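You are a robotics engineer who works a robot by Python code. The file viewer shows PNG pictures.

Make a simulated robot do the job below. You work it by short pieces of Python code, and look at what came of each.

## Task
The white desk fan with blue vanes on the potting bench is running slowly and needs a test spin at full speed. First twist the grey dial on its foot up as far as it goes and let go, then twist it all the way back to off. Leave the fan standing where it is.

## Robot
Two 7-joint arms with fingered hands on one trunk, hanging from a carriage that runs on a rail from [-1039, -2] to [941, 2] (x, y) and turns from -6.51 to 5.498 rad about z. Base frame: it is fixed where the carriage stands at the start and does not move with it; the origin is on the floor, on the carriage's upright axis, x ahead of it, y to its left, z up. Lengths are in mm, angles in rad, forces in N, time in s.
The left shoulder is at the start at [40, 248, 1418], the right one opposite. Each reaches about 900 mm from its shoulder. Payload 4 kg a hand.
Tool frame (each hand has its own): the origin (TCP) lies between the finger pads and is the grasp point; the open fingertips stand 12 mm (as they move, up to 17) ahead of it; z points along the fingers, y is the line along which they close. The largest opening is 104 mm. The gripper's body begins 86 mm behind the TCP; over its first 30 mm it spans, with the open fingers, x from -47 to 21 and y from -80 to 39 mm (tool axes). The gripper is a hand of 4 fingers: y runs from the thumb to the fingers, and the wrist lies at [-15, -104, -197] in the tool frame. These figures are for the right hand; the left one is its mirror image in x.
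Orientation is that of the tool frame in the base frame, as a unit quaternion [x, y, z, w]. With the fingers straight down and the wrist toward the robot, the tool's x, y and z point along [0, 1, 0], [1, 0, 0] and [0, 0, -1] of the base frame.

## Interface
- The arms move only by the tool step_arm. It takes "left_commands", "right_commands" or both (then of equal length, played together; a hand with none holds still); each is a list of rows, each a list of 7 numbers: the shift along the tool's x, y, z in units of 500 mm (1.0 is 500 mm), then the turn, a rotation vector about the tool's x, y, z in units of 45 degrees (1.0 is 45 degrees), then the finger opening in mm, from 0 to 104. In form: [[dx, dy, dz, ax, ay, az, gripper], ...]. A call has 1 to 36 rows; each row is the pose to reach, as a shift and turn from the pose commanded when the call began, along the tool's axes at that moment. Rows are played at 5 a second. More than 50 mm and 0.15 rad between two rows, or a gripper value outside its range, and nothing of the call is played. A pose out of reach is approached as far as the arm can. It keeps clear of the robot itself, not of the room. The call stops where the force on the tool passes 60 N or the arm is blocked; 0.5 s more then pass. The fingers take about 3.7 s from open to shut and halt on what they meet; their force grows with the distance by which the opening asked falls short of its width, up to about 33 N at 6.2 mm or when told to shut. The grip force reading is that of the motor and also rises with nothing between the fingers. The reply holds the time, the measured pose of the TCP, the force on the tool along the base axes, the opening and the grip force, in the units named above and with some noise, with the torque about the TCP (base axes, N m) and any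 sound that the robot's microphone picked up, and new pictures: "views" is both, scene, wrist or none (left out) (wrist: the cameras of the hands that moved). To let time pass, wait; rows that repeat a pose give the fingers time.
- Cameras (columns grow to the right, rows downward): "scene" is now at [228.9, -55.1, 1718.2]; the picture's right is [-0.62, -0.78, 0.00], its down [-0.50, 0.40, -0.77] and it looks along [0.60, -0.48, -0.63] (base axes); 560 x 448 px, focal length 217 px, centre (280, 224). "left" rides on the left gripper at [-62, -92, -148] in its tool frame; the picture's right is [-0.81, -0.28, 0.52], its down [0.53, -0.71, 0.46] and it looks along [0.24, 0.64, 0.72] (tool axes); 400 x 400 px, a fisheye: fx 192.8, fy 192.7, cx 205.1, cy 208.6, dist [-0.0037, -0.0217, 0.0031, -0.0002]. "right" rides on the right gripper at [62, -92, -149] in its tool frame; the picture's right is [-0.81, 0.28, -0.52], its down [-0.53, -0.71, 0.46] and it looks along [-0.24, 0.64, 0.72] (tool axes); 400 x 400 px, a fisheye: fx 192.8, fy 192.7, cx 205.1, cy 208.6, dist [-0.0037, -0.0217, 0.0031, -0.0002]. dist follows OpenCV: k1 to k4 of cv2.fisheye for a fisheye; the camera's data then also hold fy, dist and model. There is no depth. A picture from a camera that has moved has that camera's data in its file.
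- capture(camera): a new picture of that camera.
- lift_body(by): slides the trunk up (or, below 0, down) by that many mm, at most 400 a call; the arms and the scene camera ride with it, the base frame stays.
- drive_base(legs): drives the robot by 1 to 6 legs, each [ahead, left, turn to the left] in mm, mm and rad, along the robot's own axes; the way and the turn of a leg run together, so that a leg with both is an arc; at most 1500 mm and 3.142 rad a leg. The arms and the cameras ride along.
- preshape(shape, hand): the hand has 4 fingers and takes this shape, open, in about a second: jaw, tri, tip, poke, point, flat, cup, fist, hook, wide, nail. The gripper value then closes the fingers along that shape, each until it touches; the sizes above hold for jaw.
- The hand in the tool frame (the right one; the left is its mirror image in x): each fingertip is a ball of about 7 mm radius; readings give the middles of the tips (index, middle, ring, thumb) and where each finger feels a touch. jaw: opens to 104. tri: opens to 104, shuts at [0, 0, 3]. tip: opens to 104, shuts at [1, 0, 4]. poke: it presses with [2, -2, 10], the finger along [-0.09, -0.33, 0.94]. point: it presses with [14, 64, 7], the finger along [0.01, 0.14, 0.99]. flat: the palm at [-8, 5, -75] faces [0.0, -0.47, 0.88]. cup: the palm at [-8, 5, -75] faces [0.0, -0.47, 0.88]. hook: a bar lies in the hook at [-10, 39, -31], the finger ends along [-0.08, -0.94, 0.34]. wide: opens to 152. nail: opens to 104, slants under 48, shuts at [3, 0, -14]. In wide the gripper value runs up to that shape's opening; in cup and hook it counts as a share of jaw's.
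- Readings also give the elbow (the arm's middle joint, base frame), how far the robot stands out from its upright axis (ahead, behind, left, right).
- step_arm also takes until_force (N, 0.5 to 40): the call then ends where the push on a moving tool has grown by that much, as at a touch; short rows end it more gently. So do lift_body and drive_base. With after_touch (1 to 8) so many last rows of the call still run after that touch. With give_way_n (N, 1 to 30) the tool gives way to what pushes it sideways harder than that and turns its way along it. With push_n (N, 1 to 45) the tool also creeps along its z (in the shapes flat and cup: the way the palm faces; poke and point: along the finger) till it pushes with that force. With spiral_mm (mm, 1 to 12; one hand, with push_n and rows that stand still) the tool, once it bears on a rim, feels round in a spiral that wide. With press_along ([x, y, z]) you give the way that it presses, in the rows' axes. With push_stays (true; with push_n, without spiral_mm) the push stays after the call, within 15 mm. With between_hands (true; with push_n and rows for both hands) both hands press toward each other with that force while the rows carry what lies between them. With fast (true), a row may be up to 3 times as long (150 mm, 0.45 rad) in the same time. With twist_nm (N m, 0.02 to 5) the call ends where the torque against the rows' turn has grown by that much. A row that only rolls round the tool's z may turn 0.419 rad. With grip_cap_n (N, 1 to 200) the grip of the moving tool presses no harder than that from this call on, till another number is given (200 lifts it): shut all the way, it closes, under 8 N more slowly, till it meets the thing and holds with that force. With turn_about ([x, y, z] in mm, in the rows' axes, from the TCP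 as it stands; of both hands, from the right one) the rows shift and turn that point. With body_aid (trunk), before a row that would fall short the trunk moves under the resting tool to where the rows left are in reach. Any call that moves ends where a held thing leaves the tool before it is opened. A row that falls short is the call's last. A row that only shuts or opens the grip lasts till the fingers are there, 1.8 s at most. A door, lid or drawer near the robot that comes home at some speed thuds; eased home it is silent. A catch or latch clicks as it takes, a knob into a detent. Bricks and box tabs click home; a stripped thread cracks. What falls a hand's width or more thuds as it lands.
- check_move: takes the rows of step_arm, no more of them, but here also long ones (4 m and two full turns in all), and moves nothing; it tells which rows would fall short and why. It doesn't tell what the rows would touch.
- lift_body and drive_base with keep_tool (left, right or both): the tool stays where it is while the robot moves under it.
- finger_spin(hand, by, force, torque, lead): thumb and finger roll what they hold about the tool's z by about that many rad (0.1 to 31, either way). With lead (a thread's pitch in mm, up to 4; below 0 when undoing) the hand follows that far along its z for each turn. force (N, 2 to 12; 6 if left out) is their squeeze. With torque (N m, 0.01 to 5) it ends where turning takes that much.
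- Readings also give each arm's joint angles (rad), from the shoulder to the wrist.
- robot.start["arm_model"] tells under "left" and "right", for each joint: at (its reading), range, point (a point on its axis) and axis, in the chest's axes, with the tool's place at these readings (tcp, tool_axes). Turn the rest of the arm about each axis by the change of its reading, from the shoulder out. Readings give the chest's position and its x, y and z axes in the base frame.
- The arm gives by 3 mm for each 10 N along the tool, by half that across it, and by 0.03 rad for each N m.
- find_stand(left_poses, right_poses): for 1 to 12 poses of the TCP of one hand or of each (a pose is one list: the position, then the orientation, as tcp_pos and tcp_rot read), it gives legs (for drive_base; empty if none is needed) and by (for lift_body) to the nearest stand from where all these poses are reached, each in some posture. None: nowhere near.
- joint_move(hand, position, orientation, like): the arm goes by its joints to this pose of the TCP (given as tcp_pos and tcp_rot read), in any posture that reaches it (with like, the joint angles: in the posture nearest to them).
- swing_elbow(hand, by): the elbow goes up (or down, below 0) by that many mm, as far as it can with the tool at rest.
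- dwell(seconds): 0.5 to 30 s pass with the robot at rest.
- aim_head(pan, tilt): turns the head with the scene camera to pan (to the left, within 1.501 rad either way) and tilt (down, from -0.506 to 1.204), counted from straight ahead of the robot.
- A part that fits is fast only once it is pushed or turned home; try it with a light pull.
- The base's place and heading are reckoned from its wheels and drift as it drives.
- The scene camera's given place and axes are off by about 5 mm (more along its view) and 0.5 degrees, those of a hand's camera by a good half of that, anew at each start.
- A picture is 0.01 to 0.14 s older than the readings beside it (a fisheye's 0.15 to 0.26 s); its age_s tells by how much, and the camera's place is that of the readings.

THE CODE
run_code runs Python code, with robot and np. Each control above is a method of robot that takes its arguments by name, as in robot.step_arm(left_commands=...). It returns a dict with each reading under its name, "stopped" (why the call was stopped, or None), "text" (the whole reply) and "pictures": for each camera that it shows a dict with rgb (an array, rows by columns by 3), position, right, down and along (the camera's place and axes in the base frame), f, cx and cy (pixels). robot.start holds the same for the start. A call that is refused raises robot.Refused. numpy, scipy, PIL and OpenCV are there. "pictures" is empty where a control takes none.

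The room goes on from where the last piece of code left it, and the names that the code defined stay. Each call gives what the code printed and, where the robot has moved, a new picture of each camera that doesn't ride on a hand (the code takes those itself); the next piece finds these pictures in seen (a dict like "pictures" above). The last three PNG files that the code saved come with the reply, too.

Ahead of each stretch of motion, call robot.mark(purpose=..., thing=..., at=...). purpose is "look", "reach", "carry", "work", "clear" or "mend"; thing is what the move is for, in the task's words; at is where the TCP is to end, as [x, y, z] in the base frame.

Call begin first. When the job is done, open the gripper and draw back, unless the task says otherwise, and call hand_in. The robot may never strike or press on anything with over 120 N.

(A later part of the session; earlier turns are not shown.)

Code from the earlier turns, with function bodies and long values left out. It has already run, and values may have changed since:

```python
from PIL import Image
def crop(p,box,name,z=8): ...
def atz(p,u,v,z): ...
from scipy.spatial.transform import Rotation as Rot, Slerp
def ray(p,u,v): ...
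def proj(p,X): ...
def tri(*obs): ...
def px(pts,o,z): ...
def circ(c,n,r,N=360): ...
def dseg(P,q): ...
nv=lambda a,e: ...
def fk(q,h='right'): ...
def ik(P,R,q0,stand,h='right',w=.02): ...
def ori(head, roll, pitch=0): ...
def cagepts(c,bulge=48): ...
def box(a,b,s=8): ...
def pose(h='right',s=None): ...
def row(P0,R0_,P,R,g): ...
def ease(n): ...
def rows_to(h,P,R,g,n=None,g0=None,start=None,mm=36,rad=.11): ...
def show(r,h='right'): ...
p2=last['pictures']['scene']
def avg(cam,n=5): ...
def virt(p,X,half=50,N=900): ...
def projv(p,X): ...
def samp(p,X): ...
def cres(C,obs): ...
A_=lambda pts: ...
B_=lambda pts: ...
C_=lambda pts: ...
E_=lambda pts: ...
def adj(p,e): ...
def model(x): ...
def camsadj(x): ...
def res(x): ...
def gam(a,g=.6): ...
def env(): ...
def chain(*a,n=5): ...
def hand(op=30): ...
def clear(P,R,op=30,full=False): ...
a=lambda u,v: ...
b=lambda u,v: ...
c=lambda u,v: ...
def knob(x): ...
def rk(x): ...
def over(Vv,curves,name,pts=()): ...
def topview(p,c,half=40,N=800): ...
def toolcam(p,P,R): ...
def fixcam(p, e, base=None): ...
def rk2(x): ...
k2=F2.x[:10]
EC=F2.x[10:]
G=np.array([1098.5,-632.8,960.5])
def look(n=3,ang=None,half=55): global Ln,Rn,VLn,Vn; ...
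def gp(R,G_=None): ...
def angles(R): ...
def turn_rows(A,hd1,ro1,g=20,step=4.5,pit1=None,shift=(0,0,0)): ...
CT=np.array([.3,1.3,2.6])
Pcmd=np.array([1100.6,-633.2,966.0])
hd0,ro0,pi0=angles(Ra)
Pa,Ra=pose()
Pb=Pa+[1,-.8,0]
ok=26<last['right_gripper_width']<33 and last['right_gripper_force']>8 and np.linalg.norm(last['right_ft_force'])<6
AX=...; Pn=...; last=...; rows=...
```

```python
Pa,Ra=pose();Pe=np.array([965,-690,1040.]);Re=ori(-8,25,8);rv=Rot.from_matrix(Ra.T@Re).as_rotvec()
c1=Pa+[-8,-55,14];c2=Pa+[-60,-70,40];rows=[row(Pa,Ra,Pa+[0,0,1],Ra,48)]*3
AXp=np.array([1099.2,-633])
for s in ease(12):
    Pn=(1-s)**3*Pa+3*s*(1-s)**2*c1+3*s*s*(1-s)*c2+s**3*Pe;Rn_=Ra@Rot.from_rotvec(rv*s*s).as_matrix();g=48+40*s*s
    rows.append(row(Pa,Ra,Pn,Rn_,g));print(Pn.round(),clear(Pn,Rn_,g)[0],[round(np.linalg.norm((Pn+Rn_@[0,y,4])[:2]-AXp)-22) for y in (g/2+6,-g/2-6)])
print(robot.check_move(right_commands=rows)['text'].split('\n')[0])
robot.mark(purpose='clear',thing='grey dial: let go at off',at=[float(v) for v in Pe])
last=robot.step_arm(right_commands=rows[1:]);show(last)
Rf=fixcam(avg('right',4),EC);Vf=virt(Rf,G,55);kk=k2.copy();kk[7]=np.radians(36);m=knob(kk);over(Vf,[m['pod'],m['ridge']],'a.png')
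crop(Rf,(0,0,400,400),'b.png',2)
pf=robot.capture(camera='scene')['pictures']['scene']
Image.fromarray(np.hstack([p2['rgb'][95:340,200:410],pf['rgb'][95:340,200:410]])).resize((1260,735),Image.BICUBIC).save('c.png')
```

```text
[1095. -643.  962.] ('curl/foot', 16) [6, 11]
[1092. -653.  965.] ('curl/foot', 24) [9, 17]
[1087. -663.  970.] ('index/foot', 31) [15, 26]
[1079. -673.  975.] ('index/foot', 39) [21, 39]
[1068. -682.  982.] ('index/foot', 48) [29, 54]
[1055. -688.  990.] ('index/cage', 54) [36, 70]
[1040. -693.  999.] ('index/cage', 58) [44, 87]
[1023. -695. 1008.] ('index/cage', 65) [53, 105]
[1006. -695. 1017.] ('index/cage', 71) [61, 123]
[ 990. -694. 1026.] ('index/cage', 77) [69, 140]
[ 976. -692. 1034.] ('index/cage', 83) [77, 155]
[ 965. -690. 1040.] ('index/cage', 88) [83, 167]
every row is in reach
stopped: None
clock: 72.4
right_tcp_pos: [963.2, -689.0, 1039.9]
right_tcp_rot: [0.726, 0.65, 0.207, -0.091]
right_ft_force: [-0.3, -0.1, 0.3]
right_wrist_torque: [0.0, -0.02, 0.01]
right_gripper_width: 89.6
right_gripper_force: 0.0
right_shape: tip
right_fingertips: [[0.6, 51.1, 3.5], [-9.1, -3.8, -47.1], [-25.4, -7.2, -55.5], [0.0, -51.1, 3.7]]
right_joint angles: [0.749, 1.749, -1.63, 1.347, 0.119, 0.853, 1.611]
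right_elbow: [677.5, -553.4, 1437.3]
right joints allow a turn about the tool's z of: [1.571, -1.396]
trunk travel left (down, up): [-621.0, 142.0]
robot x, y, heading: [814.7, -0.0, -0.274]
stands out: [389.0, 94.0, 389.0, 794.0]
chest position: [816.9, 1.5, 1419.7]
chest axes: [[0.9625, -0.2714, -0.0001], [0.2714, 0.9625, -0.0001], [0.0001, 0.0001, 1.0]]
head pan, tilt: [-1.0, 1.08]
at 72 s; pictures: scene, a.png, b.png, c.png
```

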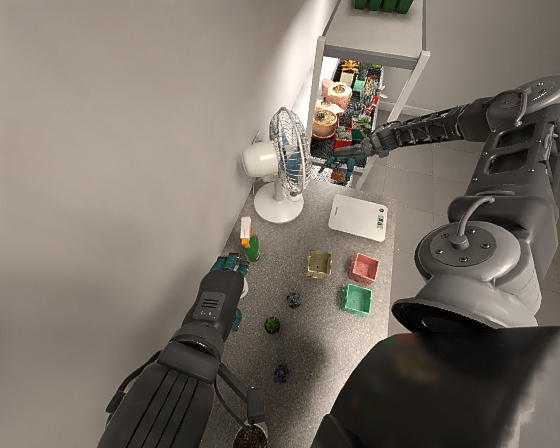

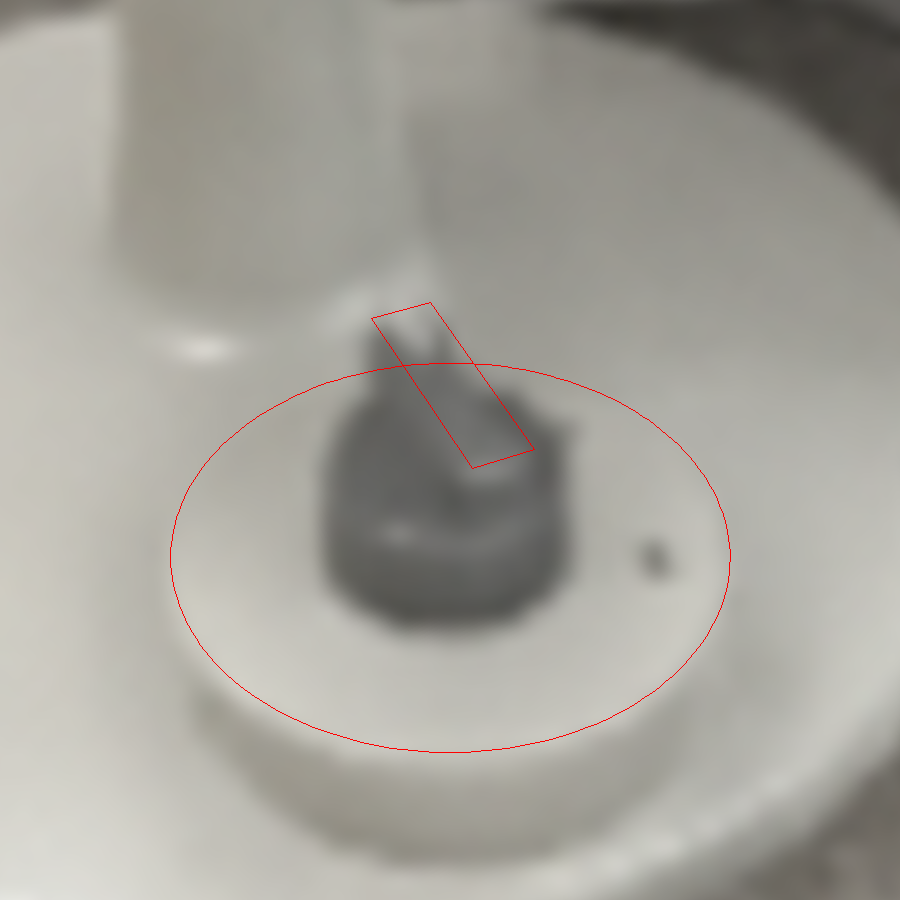

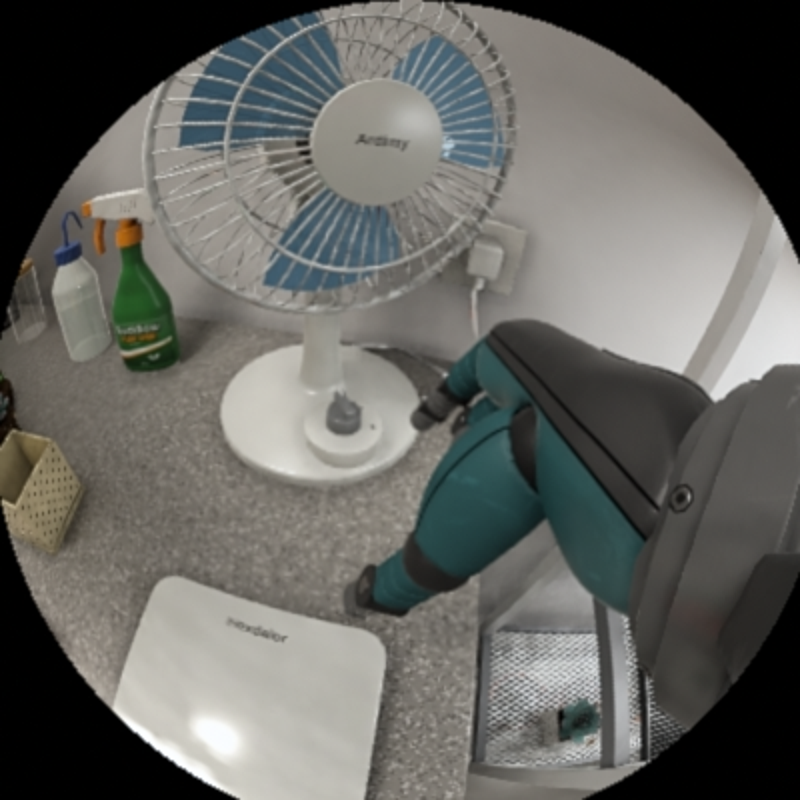

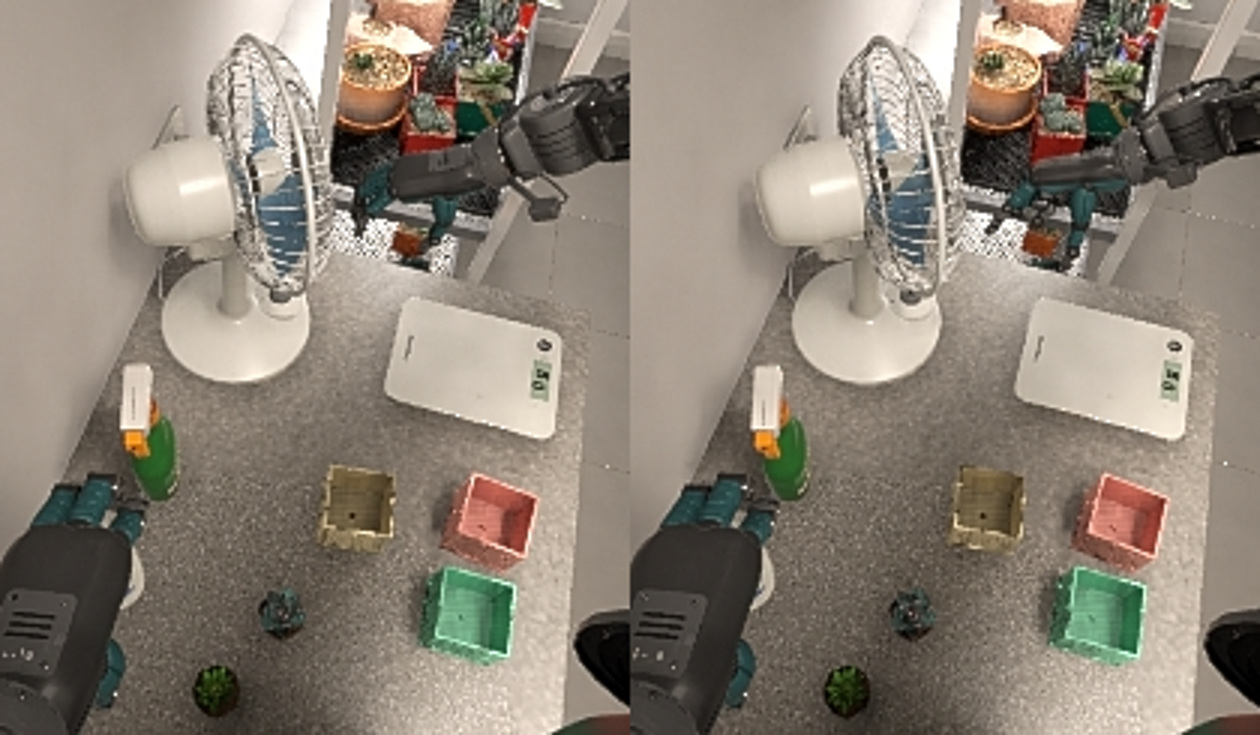

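Request:
hand_in()

```text
Handed in.
```

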